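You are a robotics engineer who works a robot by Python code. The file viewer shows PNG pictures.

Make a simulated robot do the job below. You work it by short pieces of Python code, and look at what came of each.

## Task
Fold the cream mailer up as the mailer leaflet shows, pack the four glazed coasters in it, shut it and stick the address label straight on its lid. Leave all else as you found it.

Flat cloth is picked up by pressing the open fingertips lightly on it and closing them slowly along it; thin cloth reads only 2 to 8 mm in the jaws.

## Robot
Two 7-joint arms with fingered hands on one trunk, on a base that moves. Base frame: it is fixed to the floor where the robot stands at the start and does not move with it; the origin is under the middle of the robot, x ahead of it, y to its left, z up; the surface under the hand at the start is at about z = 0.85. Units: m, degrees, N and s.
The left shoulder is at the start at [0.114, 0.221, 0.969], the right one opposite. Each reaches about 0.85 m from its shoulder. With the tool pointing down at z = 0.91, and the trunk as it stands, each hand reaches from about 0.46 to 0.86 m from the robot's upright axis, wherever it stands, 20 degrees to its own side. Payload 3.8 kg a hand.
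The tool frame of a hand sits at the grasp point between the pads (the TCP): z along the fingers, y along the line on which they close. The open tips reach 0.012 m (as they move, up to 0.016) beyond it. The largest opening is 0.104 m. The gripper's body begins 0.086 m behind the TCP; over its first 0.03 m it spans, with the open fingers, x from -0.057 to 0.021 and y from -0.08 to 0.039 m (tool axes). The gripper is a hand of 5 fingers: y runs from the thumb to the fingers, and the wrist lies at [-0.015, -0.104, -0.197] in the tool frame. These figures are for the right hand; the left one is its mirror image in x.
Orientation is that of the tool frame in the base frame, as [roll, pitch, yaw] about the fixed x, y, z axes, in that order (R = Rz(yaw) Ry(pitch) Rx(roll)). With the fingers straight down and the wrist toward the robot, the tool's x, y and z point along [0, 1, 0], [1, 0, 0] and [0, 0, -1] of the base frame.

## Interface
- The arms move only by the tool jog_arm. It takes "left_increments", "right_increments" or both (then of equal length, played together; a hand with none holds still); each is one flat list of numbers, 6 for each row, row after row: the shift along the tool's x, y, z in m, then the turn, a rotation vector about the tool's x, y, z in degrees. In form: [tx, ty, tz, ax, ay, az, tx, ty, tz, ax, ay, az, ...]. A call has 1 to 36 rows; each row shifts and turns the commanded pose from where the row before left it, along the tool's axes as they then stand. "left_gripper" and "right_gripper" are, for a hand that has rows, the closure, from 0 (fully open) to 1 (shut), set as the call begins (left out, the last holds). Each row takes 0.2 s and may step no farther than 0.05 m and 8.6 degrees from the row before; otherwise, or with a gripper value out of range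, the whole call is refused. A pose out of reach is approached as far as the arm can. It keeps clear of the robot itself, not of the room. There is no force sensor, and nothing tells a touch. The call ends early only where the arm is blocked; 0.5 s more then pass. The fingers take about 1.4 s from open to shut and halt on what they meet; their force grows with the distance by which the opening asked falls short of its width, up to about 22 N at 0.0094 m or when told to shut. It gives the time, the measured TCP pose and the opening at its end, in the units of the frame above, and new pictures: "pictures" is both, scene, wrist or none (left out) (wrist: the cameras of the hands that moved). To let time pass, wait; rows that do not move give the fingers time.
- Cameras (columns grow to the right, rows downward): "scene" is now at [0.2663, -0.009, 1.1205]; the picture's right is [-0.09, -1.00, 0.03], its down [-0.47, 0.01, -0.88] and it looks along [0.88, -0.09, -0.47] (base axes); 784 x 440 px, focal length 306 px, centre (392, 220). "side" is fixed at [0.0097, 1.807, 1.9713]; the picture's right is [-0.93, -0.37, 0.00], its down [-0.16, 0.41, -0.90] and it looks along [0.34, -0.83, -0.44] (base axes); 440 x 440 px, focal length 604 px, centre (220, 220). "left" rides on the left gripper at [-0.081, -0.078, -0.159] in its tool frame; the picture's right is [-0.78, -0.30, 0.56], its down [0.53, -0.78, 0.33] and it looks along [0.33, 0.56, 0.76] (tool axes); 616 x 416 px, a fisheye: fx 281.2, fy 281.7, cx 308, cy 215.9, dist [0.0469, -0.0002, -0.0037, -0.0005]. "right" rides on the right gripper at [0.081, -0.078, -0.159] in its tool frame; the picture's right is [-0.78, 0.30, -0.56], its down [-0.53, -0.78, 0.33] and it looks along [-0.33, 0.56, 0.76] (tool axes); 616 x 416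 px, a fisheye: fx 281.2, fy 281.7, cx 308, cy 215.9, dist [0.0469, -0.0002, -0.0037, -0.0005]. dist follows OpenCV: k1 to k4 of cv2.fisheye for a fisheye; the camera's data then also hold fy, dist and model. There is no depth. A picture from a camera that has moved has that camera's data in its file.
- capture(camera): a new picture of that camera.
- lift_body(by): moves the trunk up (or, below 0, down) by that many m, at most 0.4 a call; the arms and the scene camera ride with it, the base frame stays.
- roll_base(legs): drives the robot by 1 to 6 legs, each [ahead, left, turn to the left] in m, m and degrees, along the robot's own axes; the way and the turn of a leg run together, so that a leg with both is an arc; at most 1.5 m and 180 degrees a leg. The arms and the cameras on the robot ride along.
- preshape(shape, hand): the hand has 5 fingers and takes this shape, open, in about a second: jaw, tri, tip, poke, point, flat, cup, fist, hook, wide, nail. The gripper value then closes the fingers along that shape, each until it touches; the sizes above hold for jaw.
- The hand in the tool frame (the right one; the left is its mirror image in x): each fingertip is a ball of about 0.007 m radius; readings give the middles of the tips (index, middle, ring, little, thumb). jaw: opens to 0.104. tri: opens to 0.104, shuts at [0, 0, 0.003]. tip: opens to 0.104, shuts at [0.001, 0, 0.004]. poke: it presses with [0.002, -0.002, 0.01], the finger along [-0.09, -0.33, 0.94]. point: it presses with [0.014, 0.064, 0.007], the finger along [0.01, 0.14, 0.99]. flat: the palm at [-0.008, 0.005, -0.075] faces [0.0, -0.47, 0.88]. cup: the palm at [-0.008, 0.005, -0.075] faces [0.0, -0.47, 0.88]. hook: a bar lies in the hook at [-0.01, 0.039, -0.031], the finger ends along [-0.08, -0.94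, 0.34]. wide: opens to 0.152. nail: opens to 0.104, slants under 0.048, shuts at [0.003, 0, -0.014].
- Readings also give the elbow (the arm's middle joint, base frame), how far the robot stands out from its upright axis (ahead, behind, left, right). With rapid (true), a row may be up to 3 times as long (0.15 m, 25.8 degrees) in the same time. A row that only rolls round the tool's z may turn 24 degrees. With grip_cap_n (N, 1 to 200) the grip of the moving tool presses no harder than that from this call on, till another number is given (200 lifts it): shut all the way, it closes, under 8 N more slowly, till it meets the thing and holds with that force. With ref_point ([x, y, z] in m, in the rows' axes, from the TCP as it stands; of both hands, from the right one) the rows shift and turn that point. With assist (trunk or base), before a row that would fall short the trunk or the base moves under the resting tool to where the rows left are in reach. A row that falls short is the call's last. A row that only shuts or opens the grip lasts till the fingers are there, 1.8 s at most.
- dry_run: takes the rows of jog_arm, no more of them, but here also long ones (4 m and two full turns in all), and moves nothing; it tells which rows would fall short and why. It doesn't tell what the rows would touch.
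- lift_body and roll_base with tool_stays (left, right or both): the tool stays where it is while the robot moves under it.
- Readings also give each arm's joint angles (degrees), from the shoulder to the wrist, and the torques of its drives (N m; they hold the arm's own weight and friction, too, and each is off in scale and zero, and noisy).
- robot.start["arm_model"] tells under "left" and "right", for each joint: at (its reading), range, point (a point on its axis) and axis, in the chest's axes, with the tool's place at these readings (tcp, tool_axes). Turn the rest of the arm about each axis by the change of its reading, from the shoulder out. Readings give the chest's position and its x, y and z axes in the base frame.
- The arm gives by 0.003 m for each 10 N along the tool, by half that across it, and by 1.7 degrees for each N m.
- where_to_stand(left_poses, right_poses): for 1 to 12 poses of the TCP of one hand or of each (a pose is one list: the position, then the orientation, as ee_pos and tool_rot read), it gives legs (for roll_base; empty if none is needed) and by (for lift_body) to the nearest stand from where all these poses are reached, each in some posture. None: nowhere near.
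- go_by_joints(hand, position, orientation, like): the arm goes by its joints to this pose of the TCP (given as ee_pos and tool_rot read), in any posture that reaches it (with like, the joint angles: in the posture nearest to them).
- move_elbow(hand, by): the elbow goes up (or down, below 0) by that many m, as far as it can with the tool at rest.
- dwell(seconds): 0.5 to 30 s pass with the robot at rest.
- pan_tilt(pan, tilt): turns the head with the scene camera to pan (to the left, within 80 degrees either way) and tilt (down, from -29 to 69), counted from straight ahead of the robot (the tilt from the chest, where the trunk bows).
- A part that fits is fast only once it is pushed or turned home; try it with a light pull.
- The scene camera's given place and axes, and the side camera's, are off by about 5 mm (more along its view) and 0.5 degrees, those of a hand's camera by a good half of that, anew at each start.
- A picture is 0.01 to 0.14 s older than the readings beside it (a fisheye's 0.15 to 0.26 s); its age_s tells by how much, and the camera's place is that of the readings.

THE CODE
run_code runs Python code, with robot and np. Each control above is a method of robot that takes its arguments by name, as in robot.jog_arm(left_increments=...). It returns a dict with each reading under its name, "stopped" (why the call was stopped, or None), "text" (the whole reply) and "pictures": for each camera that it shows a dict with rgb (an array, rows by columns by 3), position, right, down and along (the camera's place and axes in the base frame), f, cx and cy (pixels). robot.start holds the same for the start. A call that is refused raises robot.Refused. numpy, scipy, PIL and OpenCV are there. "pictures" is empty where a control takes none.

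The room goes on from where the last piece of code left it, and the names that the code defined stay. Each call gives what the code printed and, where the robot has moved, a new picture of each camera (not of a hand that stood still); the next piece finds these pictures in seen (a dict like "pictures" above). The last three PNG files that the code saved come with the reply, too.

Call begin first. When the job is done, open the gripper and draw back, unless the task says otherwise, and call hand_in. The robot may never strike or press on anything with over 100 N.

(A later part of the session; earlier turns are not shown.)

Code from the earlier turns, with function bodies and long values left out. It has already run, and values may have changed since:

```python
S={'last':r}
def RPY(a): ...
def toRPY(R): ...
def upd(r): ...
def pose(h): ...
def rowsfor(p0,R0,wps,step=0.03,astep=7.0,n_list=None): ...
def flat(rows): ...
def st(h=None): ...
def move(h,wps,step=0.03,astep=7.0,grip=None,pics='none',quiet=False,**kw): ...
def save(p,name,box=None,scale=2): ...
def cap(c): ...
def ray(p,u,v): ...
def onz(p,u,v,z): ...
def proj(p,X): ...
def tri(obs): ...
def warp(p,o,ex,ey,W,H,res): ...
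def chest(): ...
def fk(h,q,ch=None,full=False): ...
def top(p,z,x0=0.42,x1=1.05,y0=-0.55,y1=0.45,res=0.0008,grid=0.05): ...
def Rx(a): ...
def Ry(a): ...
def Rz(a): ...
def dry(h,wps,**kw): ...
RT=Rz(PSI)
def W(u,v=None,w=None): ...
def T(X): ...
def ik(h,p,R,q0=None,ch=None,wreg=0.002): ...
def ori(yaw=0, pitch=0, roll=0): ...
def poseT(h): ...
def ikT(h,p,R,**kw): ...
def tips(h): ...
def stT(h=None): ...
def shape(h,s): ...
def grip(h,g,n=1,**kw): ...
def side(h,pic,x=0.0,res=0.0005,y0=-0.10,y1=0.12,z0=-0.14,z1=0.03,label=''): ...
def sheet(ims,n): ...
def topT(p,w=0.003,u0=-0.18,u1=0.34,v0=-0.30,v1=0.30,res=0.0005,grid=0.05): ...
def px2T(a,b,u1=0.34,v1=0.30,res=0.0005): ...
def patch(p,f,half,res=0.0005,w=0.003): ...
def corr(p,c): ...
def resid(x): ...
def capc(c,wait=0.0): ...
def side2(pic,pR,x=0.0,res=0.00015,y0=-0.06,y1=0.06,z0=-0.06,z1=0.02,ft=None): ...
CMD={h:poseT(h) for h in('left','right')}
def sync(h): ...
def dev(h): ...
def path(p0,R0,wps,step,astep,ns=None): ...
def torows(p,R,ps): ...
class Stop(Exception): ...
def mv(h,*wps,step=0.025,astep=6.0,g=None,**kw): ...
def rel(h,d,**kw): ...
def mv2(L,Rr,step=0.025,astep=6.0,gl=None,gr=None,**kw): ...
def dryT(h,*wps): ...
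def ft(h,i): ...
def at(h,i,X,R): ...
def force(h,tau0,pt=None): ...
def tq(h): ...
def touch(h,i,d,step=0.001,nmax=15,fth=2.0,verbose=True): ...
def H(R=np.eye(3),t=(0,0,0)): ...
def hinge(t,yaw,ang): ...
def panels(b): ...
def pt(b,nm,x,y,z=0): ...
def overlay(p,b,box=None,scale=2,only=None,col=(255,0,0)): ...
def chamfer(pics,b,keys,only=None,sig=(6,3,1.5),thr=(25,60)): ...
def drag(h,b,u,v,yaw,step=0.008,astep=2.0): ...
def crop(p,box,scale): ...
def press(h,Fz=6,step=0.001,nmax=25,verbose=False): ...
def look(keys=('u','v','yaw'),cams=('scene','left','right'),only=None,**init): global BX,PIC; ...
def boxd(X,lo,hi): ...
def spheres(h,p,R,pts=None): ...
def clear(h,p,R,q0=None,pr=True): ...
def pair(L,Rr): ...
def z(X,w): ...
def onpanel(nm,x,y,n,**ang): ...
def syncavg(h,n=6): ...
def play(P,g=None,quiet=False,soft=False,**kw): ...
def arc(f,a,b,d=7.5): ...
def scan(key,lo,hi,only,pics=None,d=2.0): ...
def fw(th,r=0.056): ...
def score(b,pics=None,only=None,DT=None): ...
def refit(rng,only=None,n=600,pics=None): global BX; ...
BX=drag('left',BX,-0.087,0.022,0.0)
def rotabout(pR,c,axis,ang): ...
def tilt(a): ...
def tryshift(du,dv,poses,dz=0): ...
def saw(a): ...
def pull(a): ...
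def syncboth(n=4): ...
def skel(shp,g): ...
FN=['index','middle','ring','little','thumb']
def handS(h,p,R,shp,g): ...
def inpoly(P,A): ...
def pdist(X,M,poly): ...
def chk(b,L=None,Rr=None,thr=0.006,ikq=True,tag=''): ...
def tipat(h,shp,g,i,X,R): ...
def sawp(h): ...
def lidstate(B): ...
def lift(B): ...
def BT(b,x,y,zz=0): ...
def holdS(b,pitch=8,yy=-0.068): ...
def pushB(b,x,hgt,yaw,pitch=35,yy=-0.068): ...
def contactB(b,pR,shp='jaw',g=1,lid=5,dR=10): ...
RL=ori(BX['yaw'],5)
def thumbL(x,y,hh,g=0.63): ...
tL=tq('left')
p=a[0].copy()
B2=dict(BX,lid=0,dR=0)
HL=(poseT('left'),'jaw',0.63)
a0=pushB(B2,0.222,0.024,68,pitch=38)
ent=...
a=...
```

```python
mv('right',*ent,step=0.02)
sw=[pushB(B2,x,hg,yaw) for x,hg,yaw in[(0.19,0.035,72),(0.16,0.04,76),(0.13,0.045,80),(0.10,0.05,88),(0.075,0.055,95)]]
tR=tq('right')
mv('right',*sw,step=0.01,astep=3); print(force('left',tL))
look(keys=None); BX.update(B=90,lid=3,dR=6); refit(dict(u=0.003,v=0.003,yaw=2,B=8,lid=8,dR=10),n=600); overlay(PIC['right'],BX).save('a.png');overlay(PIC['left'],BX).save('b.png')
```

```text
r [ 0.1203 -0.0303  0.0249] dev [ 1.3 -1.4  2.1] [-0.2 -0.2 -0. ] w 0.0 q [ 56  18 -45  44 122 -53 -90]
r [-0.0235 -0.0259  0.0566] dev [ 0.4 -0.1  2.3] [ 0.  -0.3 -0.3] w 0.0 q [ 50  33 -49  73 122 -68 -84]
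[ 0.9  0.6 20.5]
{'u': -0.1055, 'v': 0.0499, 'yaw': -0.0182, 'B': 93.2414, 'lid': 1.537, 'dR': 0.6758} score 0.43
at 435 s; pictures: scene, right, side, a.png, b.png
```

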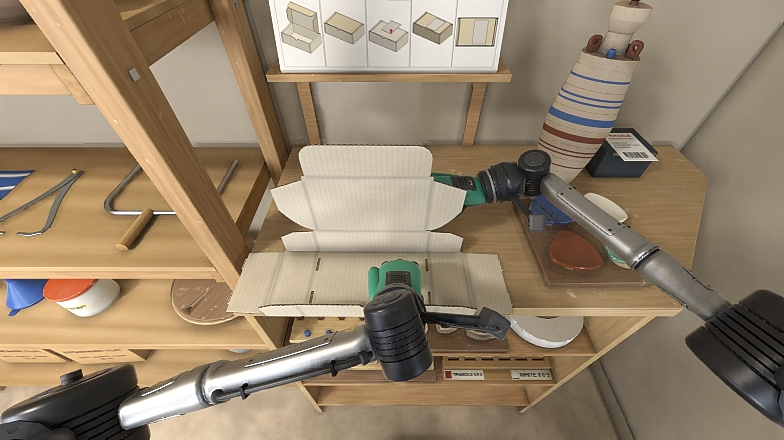

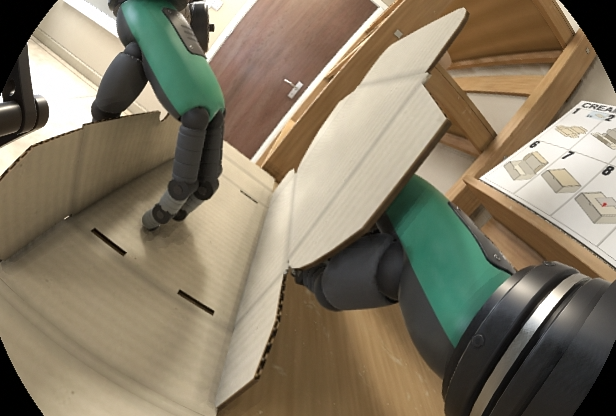

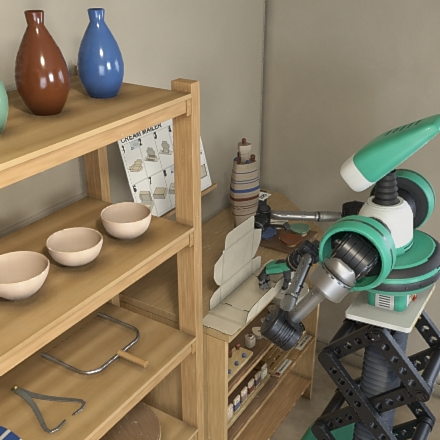

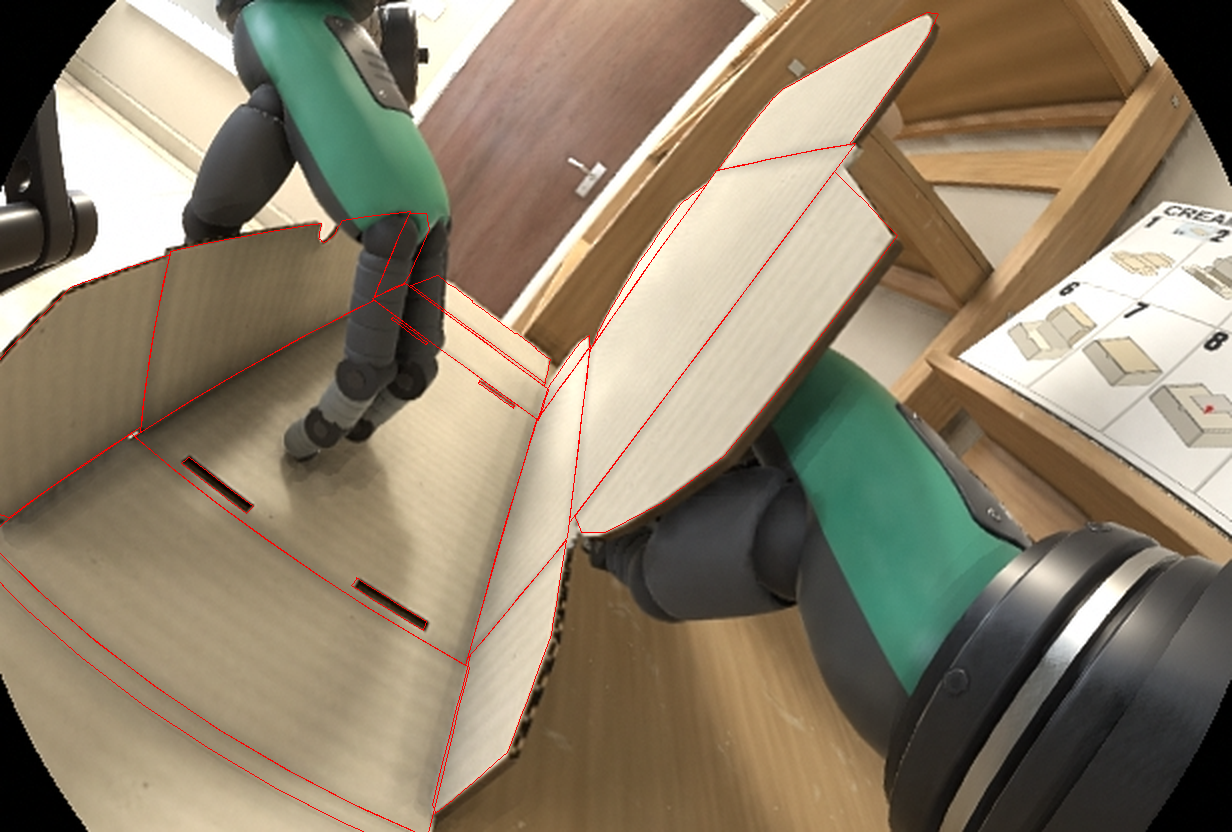

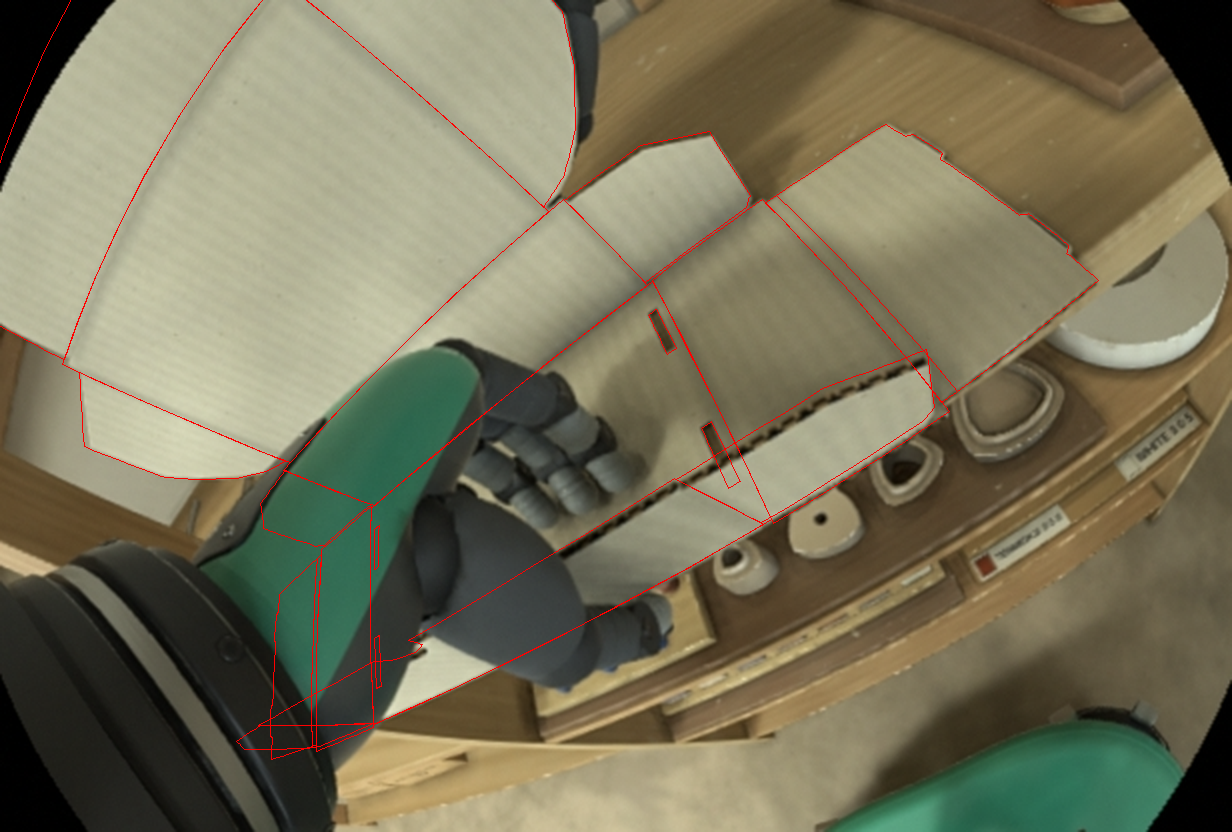

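```python
sw2=[pushB(B2,x,hg,yaw) for x,hg,yaw in[(0.06,0.054,98),(0.05,0.051,100),(0.042,0.048,100)]]
mv('right',*sw2,step=0.005,astep=2); print(force('left',tL))
look(keys=None); BX.update(B=126,lid=1,dR=1); refit(dict(u=0.003,v=0.003,yaw=2,B=8,lid=8),n=500); i1=overlay(PIC['right'],BX,scale=1.4)
mv('right',sw2[1],sw2[0],sw[-1],pushB(B2,0.105,0.05,95),step=0.008,astep=3)
look(keys=None); BX.update(B=89,lid=0,dR=1); refit(dict(u=0.003,v=0.003,yaw=2,B=8,lid=8),n=500); i2=overlay(PIC['right'],BX,scale=1.4)
sheet([i1,i2],2).save('a.png')
```

```text
r [-0.0544 -0.0244  0.0498] dev [1.8 0.6 2.5] [ 0.2 -0.5 -0.3] w 0.0 q [ 48  35 -50  77 124 -71 -86]
[-0.3  1.1 21. ]
{'u': -0.1051, 'v': 0.05, 'yaw': -0.5195, 'B': 127.2481, 'lid': 0.5975} score 0.35
r [ 0.0081 -0.0263  0.0501] dev [ 2.  -0.3  0.8] [ 0.2 -0.3  0.2] w 0.0 q [ 54  26 -49  60 122 -73 -88]
{'u': -0.1056, 'v': 0.05, 'yaw': -0.2222, 'B': 89.0619, 'lid': -0.4415} score 0.46
at 441 s; pictures: scene, right, side, a.png
```

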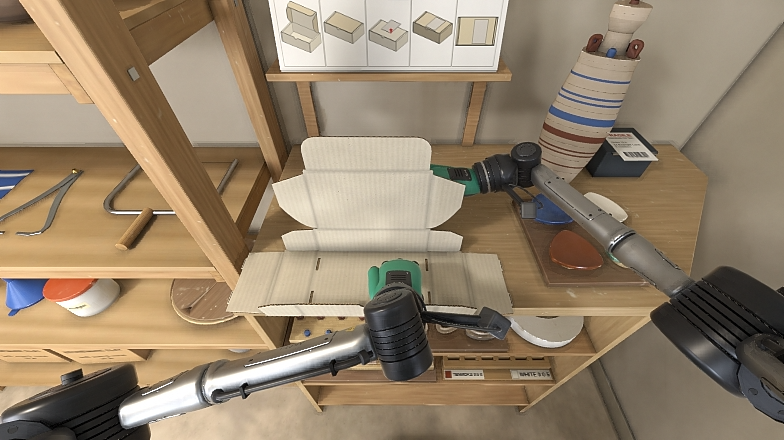

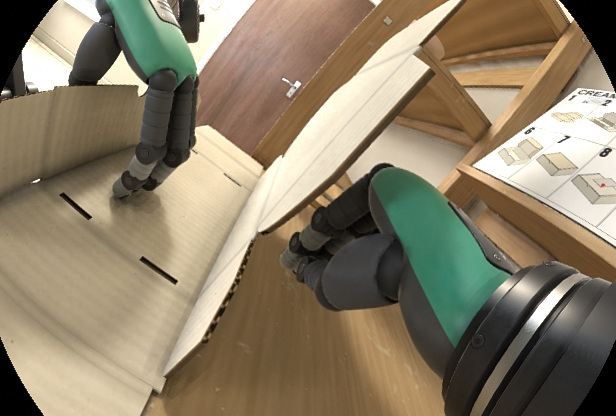

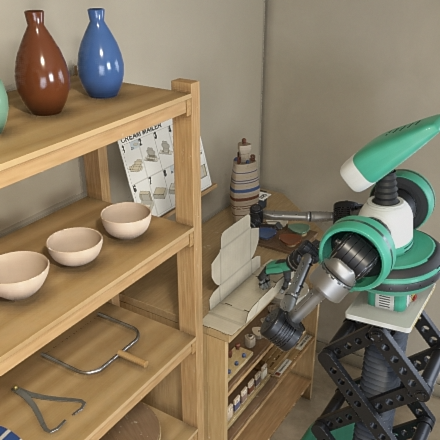

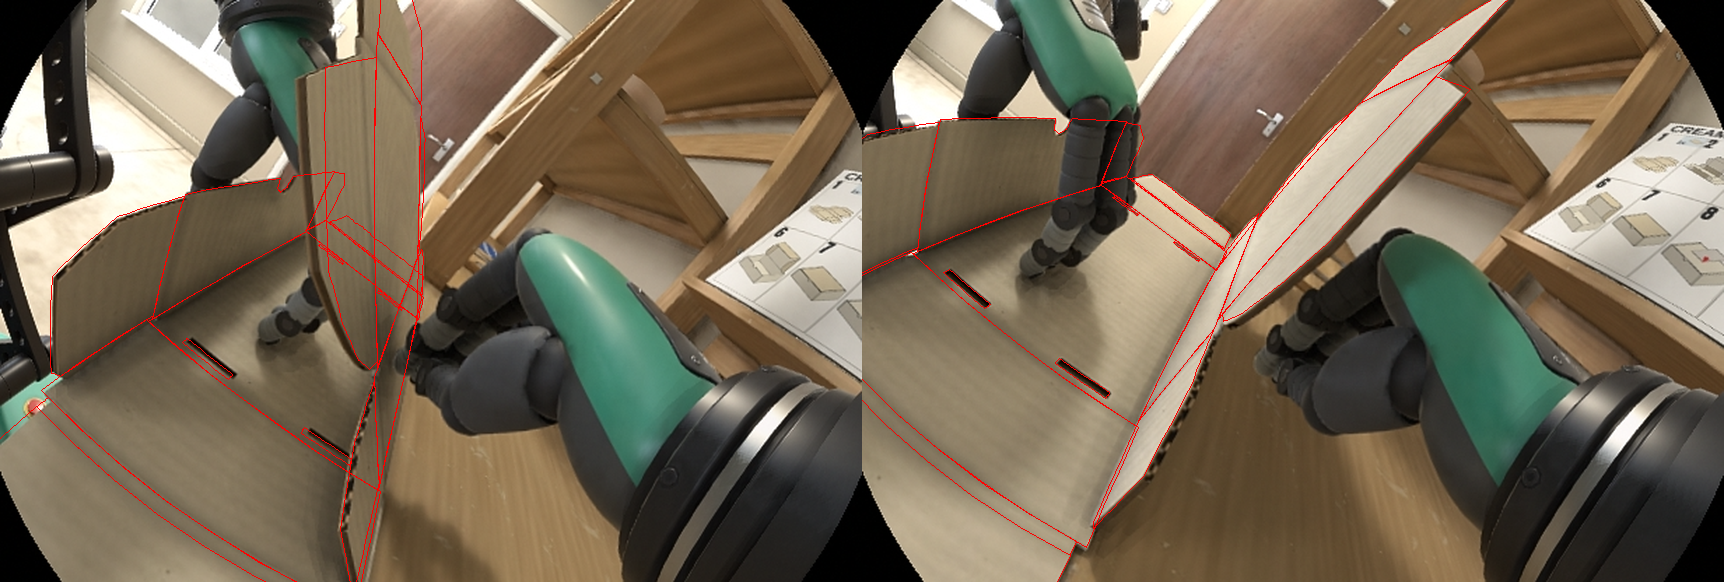

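```python
p,R=CMD['right']
mv('right',(p+[0.0,-0.11,0.02],R),(p+[-0.02,-0.15,0.06],ori(70,25)),([-0.08,-0.19,0.13],ori(40,15)))
shape('right','nail'); grip('right',0.7)
mv('left',(CMD['left'][0]+[-0.003,0,0.022],None),step=0.005); mv('left',(CMD['left'][0]+[-0.008,0,0.065],None))
look(keys=None); refit(dict(u=0.003,v=0.003,yaw=2,F=4,B=3),n=300)
HOLD=(BT(BX,-0.003,0.022,0.0145),ori(BX['yaw']-85,0))
RN=ori(BX['yaw']+8,22)
def fw(th,r=0.056): return tipat('right','nail',0.7,4,onpanel('F',r,0.075,-0.008,F=th),RN)
for th in(75,110,130): chk(dict(BX,F=th),(HOLD,'jaw',0.25),(fw(th),'nail',0.7),tag=th,thr=0.01)
for f in np.linspace(0,1,4):
    a=path(*CMD['left'],[(z(HOLD[0],0.09),HOLD[1])],1,1,ns=[3]); 
for a in path(*CMD['left'],[(z(HOLD[0],0.09),HOLD[1])],1,1,ns=[4]): chk(BX,(a,'jaw',0.63),thr=0.01)
```

```text
r [-0.0803 -0.1912  0.1323] dev [-0.3 -1.2  2.3] [-0.2 -0.1 -0.1] w 0.0 q [ 45  86 -50 129  77 -33   5]
l [-0.1587 -0.0089  0.0226] dev [ 0.4  0.5 -0.4] [ 0.1 -0.  -0.1] w 0.0391 q [  36   22  -70  125   -3 -100   70]
l [-0.1675 -0.009   0.0899] dev [-0.4  0.4  1.9] [ 0.1 -0.   0. ] w 0.0391 q [  40   18  -66  131    2 -111   67]
{'u': -0.1049, 'v': 0.0505, 'yaw': -0.2258, 'F': 80.4761, 'B': 89.4192} score 0.48
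75 L q[ 30  29 -32 106  66 -83 -44] base:middle2 1, table:middle2 3 | R q[ 21  39 -66 140 -23 -84  65] F:thumb2 -0 | hh palm-index0 35
110 L q[ 30  29 -32 106  66 -83 -44] base:middle2 1, table:middle2 3 | R q[ 25  38 -63 136 -17 -82  64] F:thumb2 -1 | hh middle0-index1 26
130 L q[ 30  29 -32 106  66 -83 -44] base:middle2 1, F:index0 10, table:middle2 3 | R q[ 26  37 -62 133 -16 -79  64] F:thumb2 -1 | hh middle0-index2 22
 L q[ 40  31 -58 134  19 -93  49] 
 L q[ 40  39 -49 131  39 -79  25] 
 L q[ 35  35 -37 123  58 -80  -9] 
 L q[ 35  26 -27 111  67 -94 -38]
at 451 s; pictures: scene, right, left, side
```

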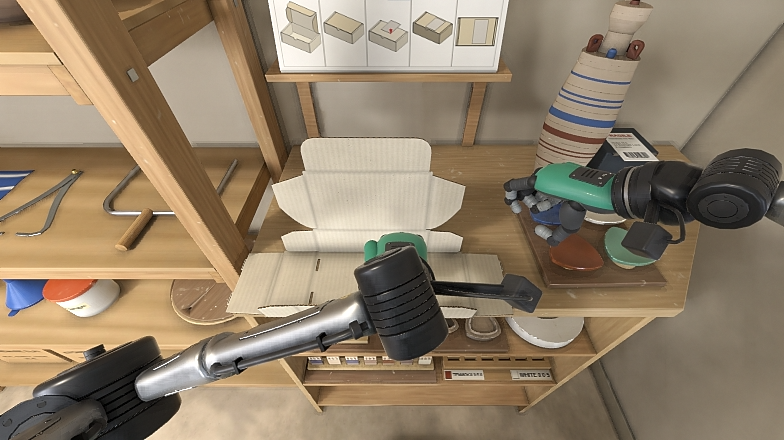

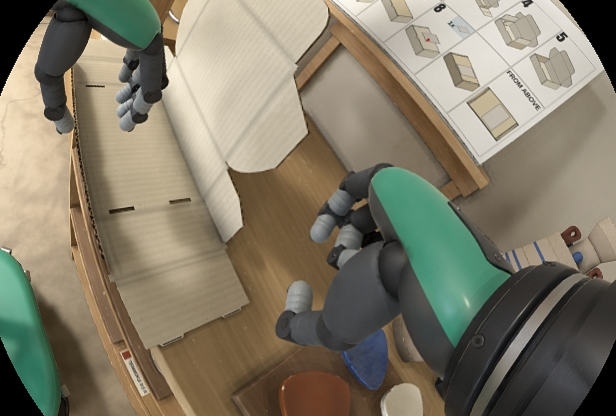

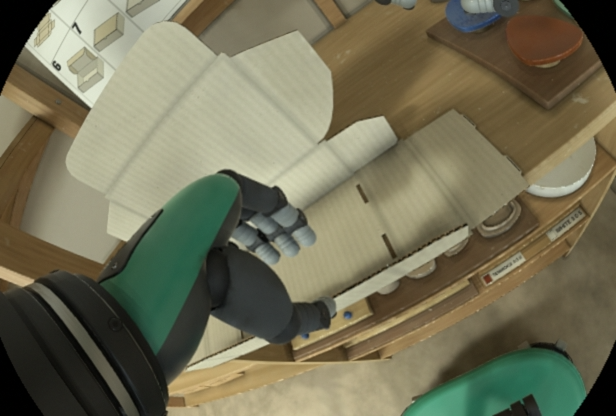

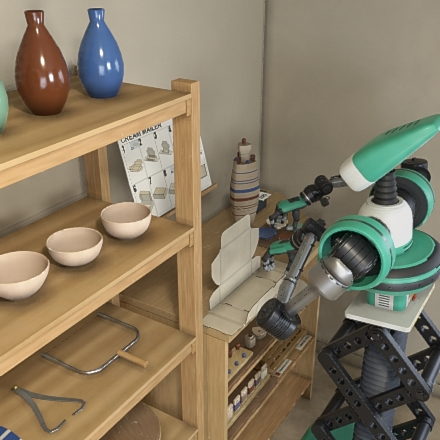

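```python
def roll(du,dv,turn=0):
    r=upd(robot.roll_base(legs=[[du,dv,turn]])); print('base',np.round(T([*S['robot x, y, heading'][:2],0.85]),3),r['stopped']); syncboth()
roll(-0.04,0)
mv('left',(z(HOLD[0],0.095),HOLD[1])); grip('left',0.25)
look(keys=None); refit(dict(u=0.003,v=0.003,yaw=2,F=4,B=3),n=300)
HOLD=(BT(BX,-0.003,0.022,0.0145),ori(BX['yaw']-85,0))
def holdL(P,R,depth=0.004,h='left'):
    mv(h,(z(P,0.05),R),(z(P,0.019),R),step=0.015); t=tq(h); mv(h,(z(P,depth),R),step=0.003); print('hold F',force(h,t)); return t
tL=holdL(*HOLD,0.003)
a=fw(68)
mv('right',(a[0]+[0,-0.02,0.05],RN),a)
mv('right',*arc(fw,68,127,5))
look(keys=None); BX['F']=127; refit(dict(u=0.003,v=0.003,yaw=2,F=6),n=300)
mv('right',*arc(fw,127,70,7))
look(keys=None); BX['F']=88; refit(dict(u=0.003,v=0.003,yaw=2,F=6),n=300); overlay(PIC['left'],BX).save('a.png')
```

```text
base [-0.564  0.01   0.   ] None
l [-0.1075  0.0738  0.0946] dev [ 0.3  1.3 -0.4] [-0.2 -0.1 -0.1] w 0.0391 q [ 54  38 -48 102  83 -78 -37]
{'u': -0.1051, 'v': 0.0498, 'yaw': -0.2514, 'F': 80.4679, 'B': 89.2802} score 0.48
l [-0.1071  0.072   0.0188] dev [ 0.9  0.2 -0.2] [-0.1 -0.   0.1] w 0.0798 q [ 48  37 -51  98  79 -71 -43]
l [-0.1074  0.0708  0.0133] dev [ 0.6 -1.  10.3] [-0.5 -0.7  0.1] w 0.0763 q [ 47  37 -51  97  79 -70 -44]
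hold F [ 1.1  1.2 17.3]
NOTE ['right hand out of reach, approached as far as the arm can: row 5 (row 5: joint 4 at its end (1 is at the shoulder); short by 0.021 m and 5.0 degrees)']
STOPPED None {'right': (array([ 23.9, -81.1,  64.6]), array([-1.3,  2.8, 14. ]))}
Traceback (most recent call last):
  File "code67", line 12, in <module>
    mv('right',(a[0]+[0,-0.02,0.05],RN),a)
    ~~^^^^^^^^^^^^^^^^^^^^^^^^^^^^^^^^^^^^
  File "code14", line 40, in mv
    return play({h:path(*CMD[h],wps,step,astep)},g={h:g},**kw)
  File "code29", line 19, in play
    if not soft: raise Stop(r['stopped'])
                 ^^^^^^^^^^^^^^^^^^^^^^^^
Stop: None
at 466 s; pictures: scene, right, left, side
```

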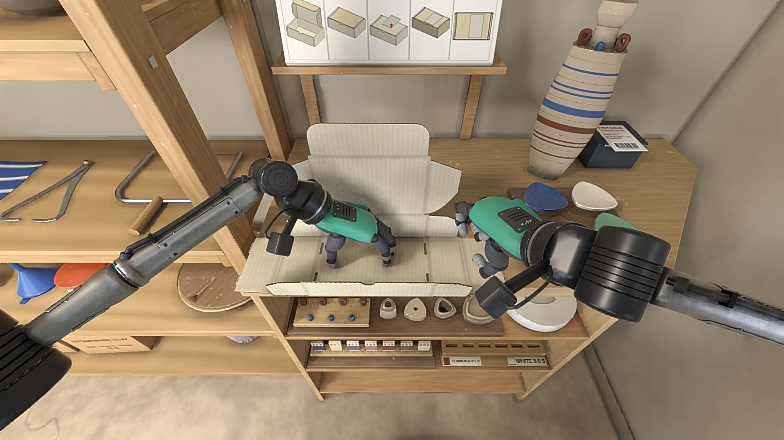

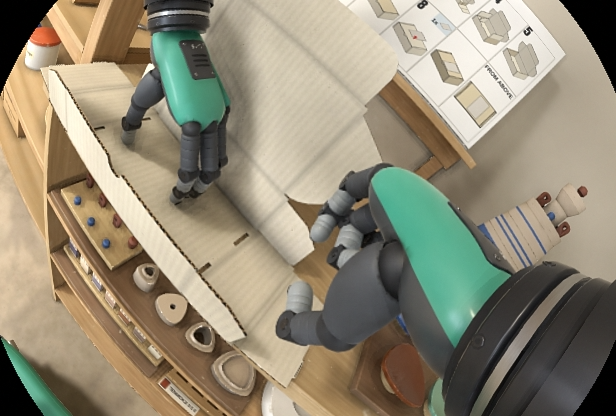

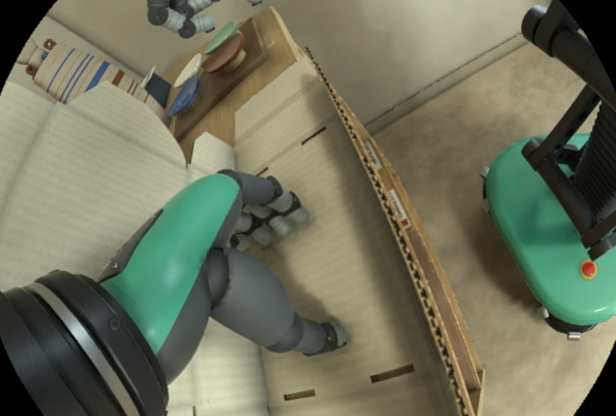

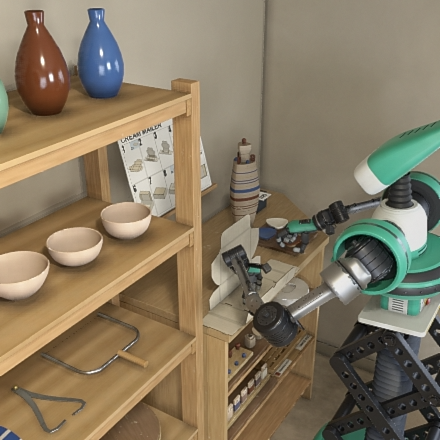

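```python
def swd(h,q4):
    q=np.array(S[h+'_joint angles']);q[3]=q4;pts=fk(h,q,full=True)[2];return np.linalg.norm(pts[5]-pts[1])
DMIN,DMAX=swd('right',142.5),swd('right',14); print(DMIN,DMAX)
_play2=play
def play(P,**kw):
    for h,v in P.items():
        sh=T(fk(h,S[h+'_joint angles'],full=True)[2][1]); s=1 if h=='right' else -1
        d=[np.linalg.norm(p+R@[-0.015*s,-0.104,-0.197]-sh) for p,R in v]; d0=np.linalg.norm(CMD[h][0]+CMD[h][1]@[-0.015*s,-0.104,-0.197]-sh)
        if min(d)<min(DMIN,d0-0.003) or max(d)>max(DMAX,d0+0.003): raise Stop(f'{h} reach {min(d):.3f}..{max(d):.3f} (nothing moved)')
    return _play2(P,**kw)
rel('right',[0.012,0.01,0]); syncavg('right',4)
a=fw(68)
mv('right',([-0.155,-0.05,0.115],RN),(a[0]+[0,0,0.03],RN),a)
mv('right',*arc(fw,68,127,5))
look(keys=None); BX['F']=127; refit(dict(u=0.003,v=0.003,yaw=2,F=6),n=300)
mv('right',*arc(fw,127,70,7))
look(keys=None); BX['F']=88; refit(dict(u=0.003,v=0.003,yaw=2,F=6),n=300); overlay(PIC['left'],BX).save('a.png')
```

```text
0.2575569570108444 0.6226591358176222
r [-0.1391 -0.0945  0.1092] dev [-0.9 -0.3 -1. ] [0.1 0.1 0.1] w 0.0312 q [ 38  64 -53 141  20 -60  56]
sync right [ 0.3 -0.3  1.3] [0.6 0.4 0.7]
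r [-0.1733 -0.0246  0.0461] dev [ 0.8 -1.4  0.5] [-0.3  0.1 -0.3] w 0.0312 q [ 33  41 -71 136 -16 -82  71]
r [-0.119  -0.0244  0.0478] dev [-0.6 -1.   1.6] [-0.2 -0.  -0.3] w 0.0317 q [ 38  39 -67 128  -9 -77  69]
{'u': -0.1027, 'v': 0.0497, 'yaw': 0.7863, 'F': 126.8452} score 0.38
r [-0.1695 -0.0248  0.0472] dev [-0.9  0.1  0.6] [-0.2  0.1 -0.3] w 0.0304 q [ 33  41 -70 135 -15 -82  70]
{'u': -0.1019, 'v': 0.0494, 'yaw': 0.4296, 'F': 91.7889} score 0.41
at 477 s; pictures: scene, right, side, a.png
```

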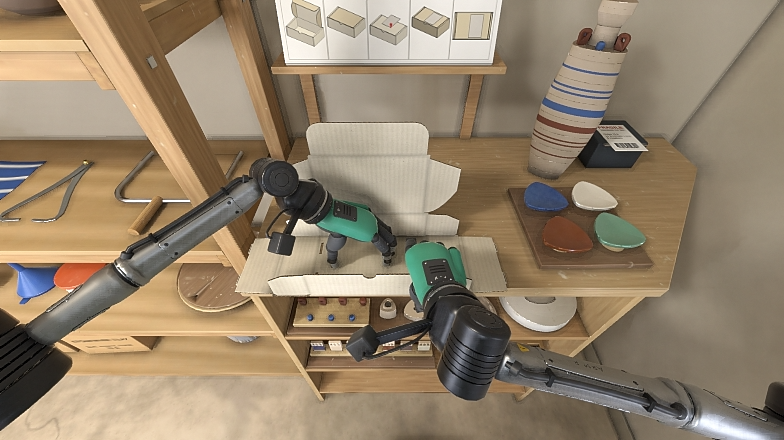

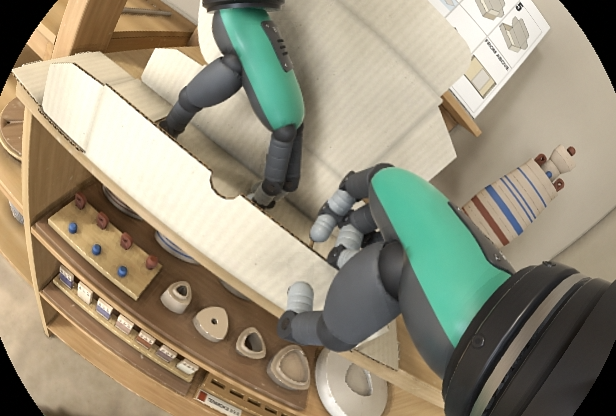

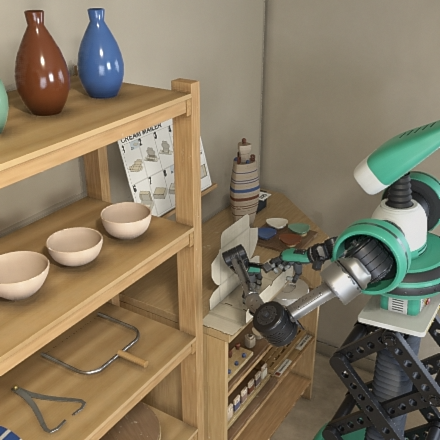

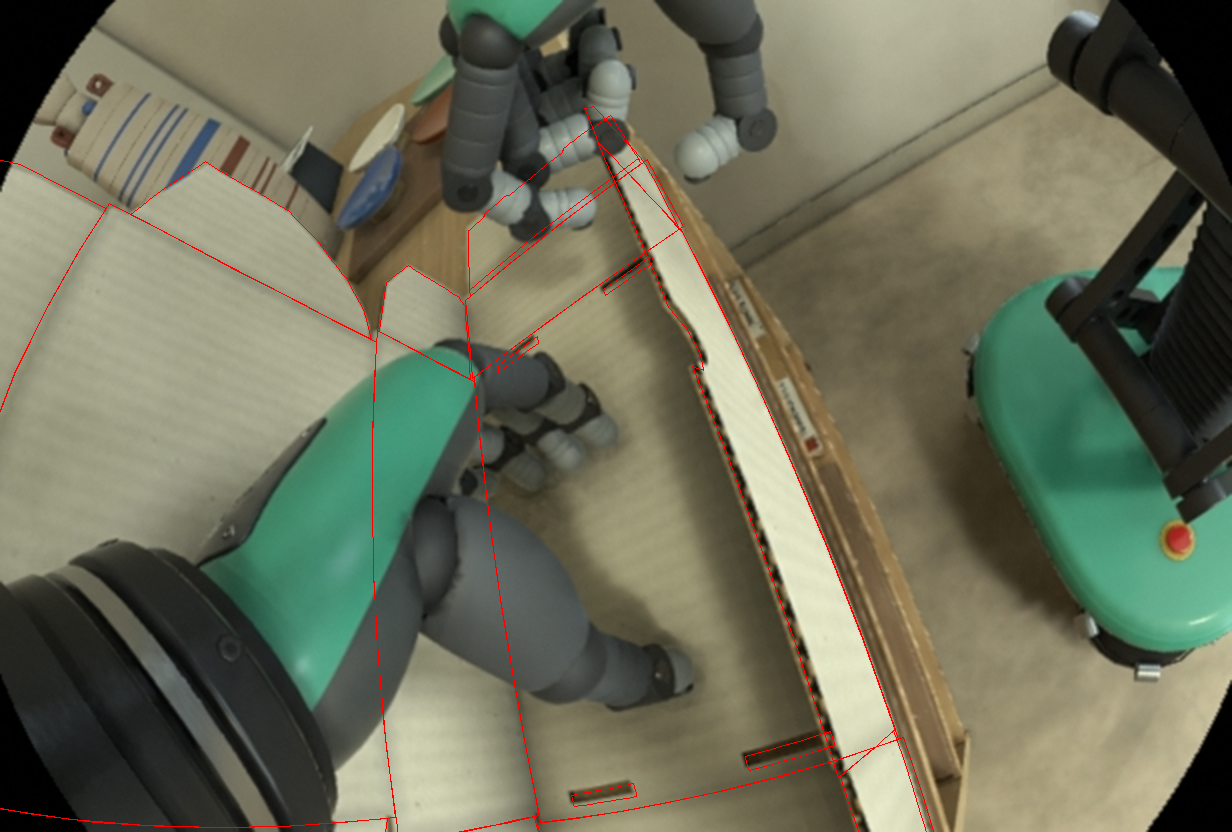

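```python
def envd(X):
    return np.min([boxd(X,[-0.065,0.318,-1],[1,2,2])-0.015,boxd(X,[0.225,-0.225,0.19],[1,0.27,0.235])-0.01,np.hypot(X[:,0]-0.176,X[:,1]+0.37)-0.085,boxd(X,[-0.115,-0.48,0],[0.11,-0.262,COH])-0.005,boxd(X,[-0.158,-0.8,-1],[0.33,0.287,0])],0)
COH=0.04
def plan(h,shp,g,fi,states,pts,yaws,pitches,rolls,other=None,target=(),cap=0.010,w0=(None,0),wr=0.0002,skipn=('2',),gs=None):
    oris=[(y,p,r_) for y in yaws for p in pitches for r_ in rolls]; Rs=np.array([ori(*o) for o in oris]); s=1 if h=='right' else -1
    sh=T(fk(h,S[h+'_joint angles'],full=True)[2][1]); C=[];CL=[]
    for k,(b,X) in enumerate(zip(states,pts)):
        gg=g if gs is None else gs[k]
        L,r,nm=handS(h,np.zeros(3),np.eye(3),shp,gg); t=skel(shp,gg)[fi][2]*[s,1,1]
        tipm=np.array([n[:-1]==FN[fi] and n[-1] in skipn for n in nm])
        A=X+np.einsum('oij,nj->oni',Rs,L-t); Fl=A.reshape(-1,3); d=envd(Fl).reshape(len(oris),-1)
        for pn,v in panels(b).items():
            if pn.startswith('slot'): continue
            dd=pdist(Fl,*v).reshape(len(oris),-1)
            if pn in target: dd=np.where(tipm,dd+0.012,dd)
            d=np.minimum(d,dd)
        if other is not None:
            Y,r2,_=handS('left' if h=='right' else 'right',*other[0],other[1],other[2]); d=np.minimum(d,(np.linalg.norm(Fl[:,None]-Y,axis=-1)-r2).min(1).reshape(len(oris),-1)-0.004)
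        cl=(d-r).min(1); wrist=X+Rs@(np.array([-0.015*s,-0.104,-0.197])-t); dist=np.linalg.norm(wrist-sh,axis=1)
        C.append((np.maximum(0,cap-cl)*100)**2+((dist<DMIN+0.012)|(dist>DMAX-0.015))*50.); CL.append(cl)
    O=np.array(oris,float); Dm=((O[:,None]-O)**2).sum(-1)*wr
    acc=C[0]+(0 if w0[0] is None else ((O-w0[0])**2).sum(-1)*w0[1]); bp=[]
    for k in range(1,len(C)):
        M=acc[:,None]+Dm; bp.append(M.argmin(0)); acc=M.min(0)+C[k]+(0 if w0[0] is None else ((O-w0[0])**2).sum(-1)*w0[1])
    i=int(acc.argmin()); seq=[i]
    for b_ in bp[::-1]: i=int(b_[i]); seq.append(i)
    seq=seq[::-1]; print([(oris[i],round(CL[k][i]*1000)) for k,i in enumerate(seq)])
    return [tipat(h,shp,g if gs is None else gs[k],fi,pts[k],Rs[i]) for k,i in enumerate(seq)]
def ikseq(h,wps):
    q=np.array(S[h+'_joint angles'],float);out=[]
    for p,R in wps:
        q,e,ea,pts=ik(h,W(p),RT@R,q); out.append(str(np.round(q).astype(int))+(f'E{e*1000:.0f}' if e>0.001 else ''))
    print(' '.join(out))
HL=(poseT('left'),'jaw',0.25)
angs=[-18,0,20,40,60,80,100,115,128]
def earplan(h,nm,other,angs,yaws,rad=0.047,hgt=0.032,w0=None,shp='poke',g=0):
    s=1 if nm in('eFL','eBR') else -1
    stt=[dict(BX,**{nm:max(a,BX[nm])}) for a in angs]; pts=[pt(dict(BX,**{nm:a}),nm,rad,s*hgt,-0.009) for a in angs]
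    return plan(h,shp,g,0,stt,pts,yaws,range(0,61,10),range(-30,31,15),other=other,target=(nm,),w0=(np.array(w0),0.00002))
PF=earplan('right','eFR',HL,angs,range(0,131,10),w0=(60,25,0)); ikseq('right',PF)
PB=earplan('right','eBR',HL,angs,range(0,131,10),w0=(60,25,0)); ikseq('right',PB)
```

```text
[((50, 60, -15), 22), ((50, 60, -15), 8), ((50, 60, -15), 8), ((50, 60, 0), 7), ((40, 60, 15), 7), ((40, 50, 30), 6), ((40, 50, 30), 5), ((40, 50, 30), 5), ((50, 40, 30), 4)]
[  40   72  -97  121 -103  -53  140] [  41   71  -96  120 -103  -52  142] [  42   70  -95  117 -103  -51  144] [  62   68 -111  109 -116  -49  172] [  91   52 -147  107  -96  -65  172]E4 [  96   54 -145  113  -90  -49  172]E21 [  92   54 -139  112  -90  -46  172]E19 [  90   53 -137  112  -90  -45  172]E18 [  78   60 -112  116  -90  -13  172]E23
[((60, 0, 30), 10), ((60, 0, 30), 6), ((40, 0, 30), 6), ((30, 0, 30), 5), ((30, 20, 30), 4), ((30, 40, 30), 4), ((30, 50, 30), 6), ((30, 50, 30), 6), ((30, 50, 30), 6)]
[ 55  13 -18  49  68 -93 -41] [ 51  15 -17  56  69 -95 -38] [ 34  17 -10  82  62 -86 -17] [ 26  17  -8  94  56 -83  -5] [ 12  13   0 102  64 -69 -23] [  3   4   6 102  79 -61 -50] [  1  -1   8  99  88 -61 -66] [  2  -2   7  99  87 -60 -66] [  2  -3   6  98  86 -59 -66]
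at 477 s; pictures: none, as the robot has not moved
```

```python
def earplan(h,nm,other,angs,yaws,rad=0.047,hgt=0.036,w0=None,shp='poke',g=0,ww=0.00006):
    s=1 if nm in('eFL','eBR') else -1
    stt=[dict(BX,**{nm:max(a,BX[nm])}) for a in angs]; pts=[pt(dict(BX,**{nm:a}),nm,rad,s*hgt,-0.009) for a in angs]
    return plan(h,shp,g,0,stt,pts,yaws,range(0,51,10),range(-20,21,10),other=other,target=(nm,),w0=(np.array(w0),ww),skipn=('1','2'),cap=0.008)
PF=earplan('right','eFR',HL,angs,range(20,131,10),w0=(80,25,0)); ikseq('right',PF)
for a,p in zip(angs,PF): chk(dict(BX,eFR=max(a,0)),HL,(p,'poke',0),ikq=False,tag=a)
PB=earplan('right','eBR',HL,angs,range(0,131,10),w0=(55,20,0)); ikseq('right',PB)
for a,p in zip(angs,PB): chk(dict(BX,eBR=max(a,0),eFR=90),HL,(p,'poke',0),ikq=False,tag=a)
```

```text
[((80, 30, 0), 14), ((80, 30, 0), 11), ((80, 30, 0), 13), ((80, 30, 0), 13), ((80, 30, 0), 11), ((80, 30, 0), 10), ((80, 30, 0), 8), ((80, 30, 10), 11), ((80, 30, 10), 10)]
[ 54  74 -79 114 -34  34  87] [ 55  72 -78 111 -33  35  87] [ 56  70 -78 108 -34  37  88] [ 57  67 -78 105 -34  38  89] [ 59  64 -79 102 -36  38  91] [ 60  61 -80 101 -37  37  93] [ 61  59 -81 100 -38  35  95] [ 63  53 -82  92 -36  45  99] [ 64  52 -82  93 -36  44 100]
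-18 L  base:thumb2 3, table:thumb2 4 | R   | hh index0-middle0 121
0 L  base:thumb2 3, table:thumb2 4 | R  eFR:index2 1 | hh middle0-middle0 118
20 L  base:thumb2 3, table:thumb2 4 | R  eFR:index2 1 | hh middle0-middle0 111
40 L  base:thumb2 3, table:thumb2 4 | R  eFR:index2 1 | hh middle0-middle0 100
60 L  base:thumb2 3, table:thumb2 4 | R  eFR:index2 1 | hh middle0-middle0 86
80 L  base:thumb2 3, table:thumb2 4 | R  eFR:index2 1 | hh middle0-middle0 71
100 L  base:thumb2 3, table:thumb2 4 | R  eFR:index1 0 | hh middle0-middle0 55
115 L  base:thumb2 3, table:thumb2 4 | R  eFR:index1 1 | hh middle0-middle0 42
128 L  base:thumb2 3, table:thumb2 4 | R  eFR:index1 1 | hh middle0-middle0 34
[((70, 30, 20), 8), ((60, 30, 10), 8), ((50, 30, 10), 8), ((50, 30, 0), 9), ((50, 30, 0), 10), ((50, 30, 0), 11), ((50, 30, 0), 12), ((50, 30, 0), 11), ((50, 30, 0), 8)]
[ 46  12  -3  52  80 -93 -70] [ 27  11   3  83  73 -80 -60] [ 17   8   5  96  66 -74 -52] [  8   7   4 108  58 -67 -52] [  6   6   3 111  57 -66 -51] [  4   5   1 113  55 -66 -50] [  4   3  -1 114  52 -65 -49] [  4   2  -2 113  50 -64 -48] [  5   2  -4 112  49 -64 -47]
-18 L  base:thumb2 3, table:thumb2 4 | R   | hh little2-index2 120
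0 L  base:thumb2 3, table:thumb2 4 | R  eBR:index1 -0 | hh ring0-index1 118
20 L  base:thumb2 3, table:thumb2 4 | R  eBR:index1 -0 | hh middle0-index1 112
40 L  base:thumb2 3, table:thumb2 4 | R  eBR:index1 -2 | hh middle0-index1 100
60 L  base:thumb2 3, table:thumb2 4 | R  eBR:index1 -1 | hh middle0-index1 87
80 L  base:thumb2 3, table:thumb2 4 | R  eBR:index1 -1 | hh middle0-index1 72
100 L  base:thumb2 3, table:thumb2 4 | R  eBR:index1 0 | hh middle0-index1 55
115 L  base:thumb2 3, table:thumb2 4 | R  eFR:thumb1 -0, eBR:index1 1 | hh middle0-index1 43
128 L  base:thumb2 3, table:thumb2 4 | R  eFR:thumb1 -8, eBR:index2 1 | hh middle0-index1 34
at 477 s; pictures: none, as the robot has not moved
```

```python
def earp(h,nm,a,R,rad=0.047,hgt=0.036,n=-0.009):
    s=1 if nm in('eFL','eBR') else -1
    return tipat(h,'poke',0,0,pt(dict(BX,**{nm:a}),nm,rad,s*hgt,n),R)
mv('right',(CMD['right'][0]+[0.005,0,0.05],None),([-0.13,-0.10,0.11],ori(35,25)),([-0.07,-0.17,0.09],ori(60,30)))
shape('right','poke'); print(S['right_fingertips'][0])
def eb(a): return earp('right','eBR',a,ori(np.interp(a,[-18,20],[66,52]),30,np.interp(a,[-18,40],[12,0])))
a0=eb(-15)
pre=[(a0[0]+[-0.005,-0.05,0.02],a0[1]),(a0[0]+[0,-0.035,0.0],a0[1]),a0]
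for a in pre: chk(BX,None,(a,'poke',0),thr=0.01)
dryT('right',*pre,*arc(eb,-15,128,20))
mv('right',*pre,step=0.015)
mv('right',*arc(eb,-15,60,7))
look(keys=None); BX['eBR']=60; refit(dict(u=0.002,v=0.002,yaw=1,B=5,eBR=12),n=400); i1=overlay(PIC['right'],BX,scale=1.4); i2=overlay(PIC['left'],BX,scale=1.4); sheet([i1,i2],2).save('a.png'); print(S['right_fingertips'][0])
```

```text
r [-0.0697 -0.1698  0.0902] dev [0.3 0.2 0.2] [ 0.   0.2 -0.1] w 0.0304 q [ 48  72 -59 104 135 -31 -70]
[0.0009, 0.0052, 0.0048]
 R q[ 56  51 -61  73 137 -56 -75] 
 R q[ 55  47 -62  70 137 -54 -77] 
 R q[ 56  45 -63  72 135 -50 -74] eBR:thumb1 2
every row is in reach
r [-0.0108 -0.1043  0.0384] dev [ 1.  -0.6 -0.4] [ 0.1 -0.2 -0.3] w 0.0002 q [ 55  44 -62  72 134 -51 -74]
r [-0.0722 -0.0923  0.0388] dev [-1.3 -0.3 -1.1] [-0.2  0.1  0. ] w 0.0002 q [ 65  65 -89 110 105  -5 -38]
{'u': -0.1076, 'v': 0.0502, 'yaw': -1.1942, 'B': 91.4142, 'eBR': 53.0665} score 0.43
[0.002, 0.0032, 0.0046]
at 489 s; pictures: scene, right, side, a.png
```

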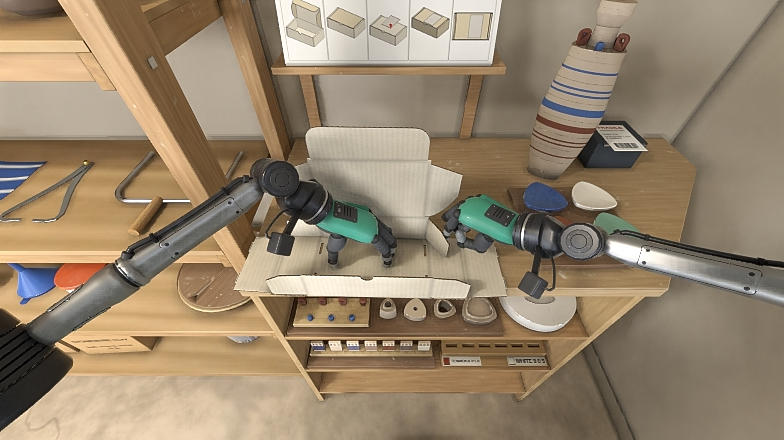

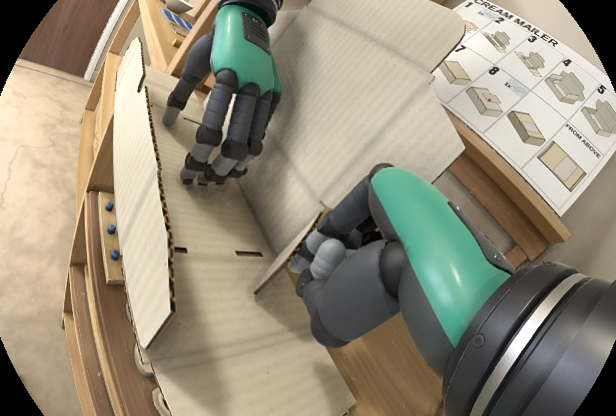

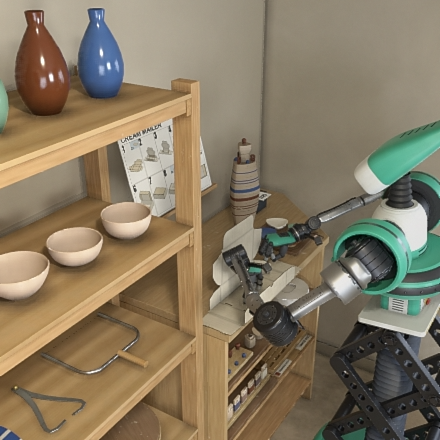

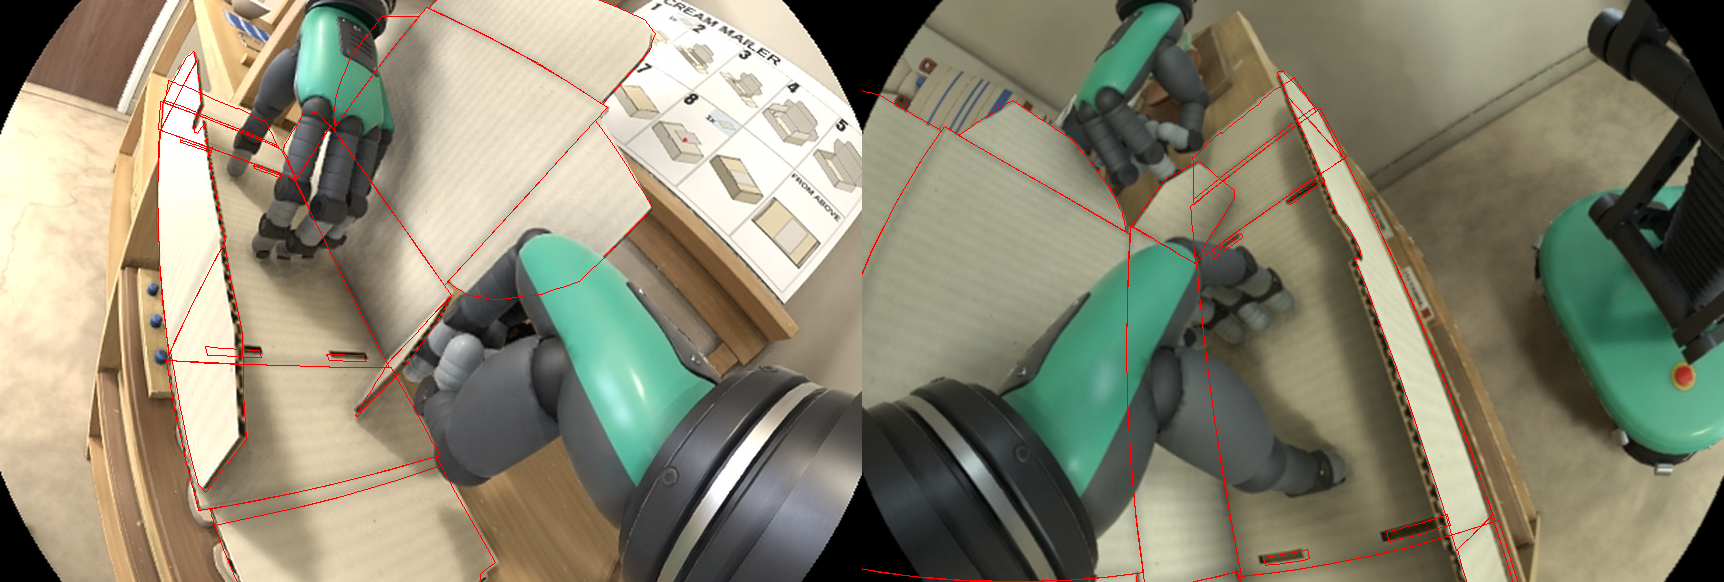

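```python
print(force('left',tL),dev('left'),S['left_fingertips'])
mv('right',*arc(eb,55,128,6)); print(S['right_fingertips'][0])
look(keys=None); BX['eBR']=125; refit(dict(u=0.003,v=0.003,yaw=2,B=5,eBR=12),n=400); i1=overlay(PIC['right'],BX,scale=1.4); i2=overlay(PIC['left'],BX,scale=1.4)
mv('right',*arc(eb,128,65,8))
look(keys=None); BX['eBR']=88; refit(dict(u=0.003,v=0.003,yaw=2,B=5,eBR=15),n=400); i3=overlay(PIC['right'],BX,scale=1.4); i4=overlay(PIC['left'],BX,scale=1.4); sheet([i1,i2,i3,i4],2).save('a.png')
```

```text
[-1.5  0.7 17.3] (array([-1.4, -2.2, 11.2]), array([-0.4, -0.6, -0.3])) [[-0.0069, 0.0461, 0.0037], [0.0107, 0.0447, 0.0036], [0.0268, 0.046, -0.0004], [0.0416, 0.0468, -0.0138], [0.0005, -0.0466, 0.0041]]
r [-0.0876 -0.0391  0.0369] dev [-0.5 -0.3 -1.5] [-0.2  0.1  0.1] w 0.0002 q [  97   53 -127  113  128   14  -46]
[0.002, 0.0014, 0.0037]
{'u': -0.1076, 'v': 0.0514, 'yaw': -1.34, 'B': 86.6143, 'eBR': 122.6585} score 0.44
r [-0.0839 -0.0901  0.0409] dev [-2.3 -2.4 -0.8] [-0.3  0.1 -0.1] w 0.0002 q [  77   66 -103  112  106    0  -35]
{'u': -0.1075, 'v': 0.0519, 'yaw': -1.3463, 'B': 82.6267, 'eBR': 83.7991} score 0.45
at 495 s; pictures: scene, right, side, a.png
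```

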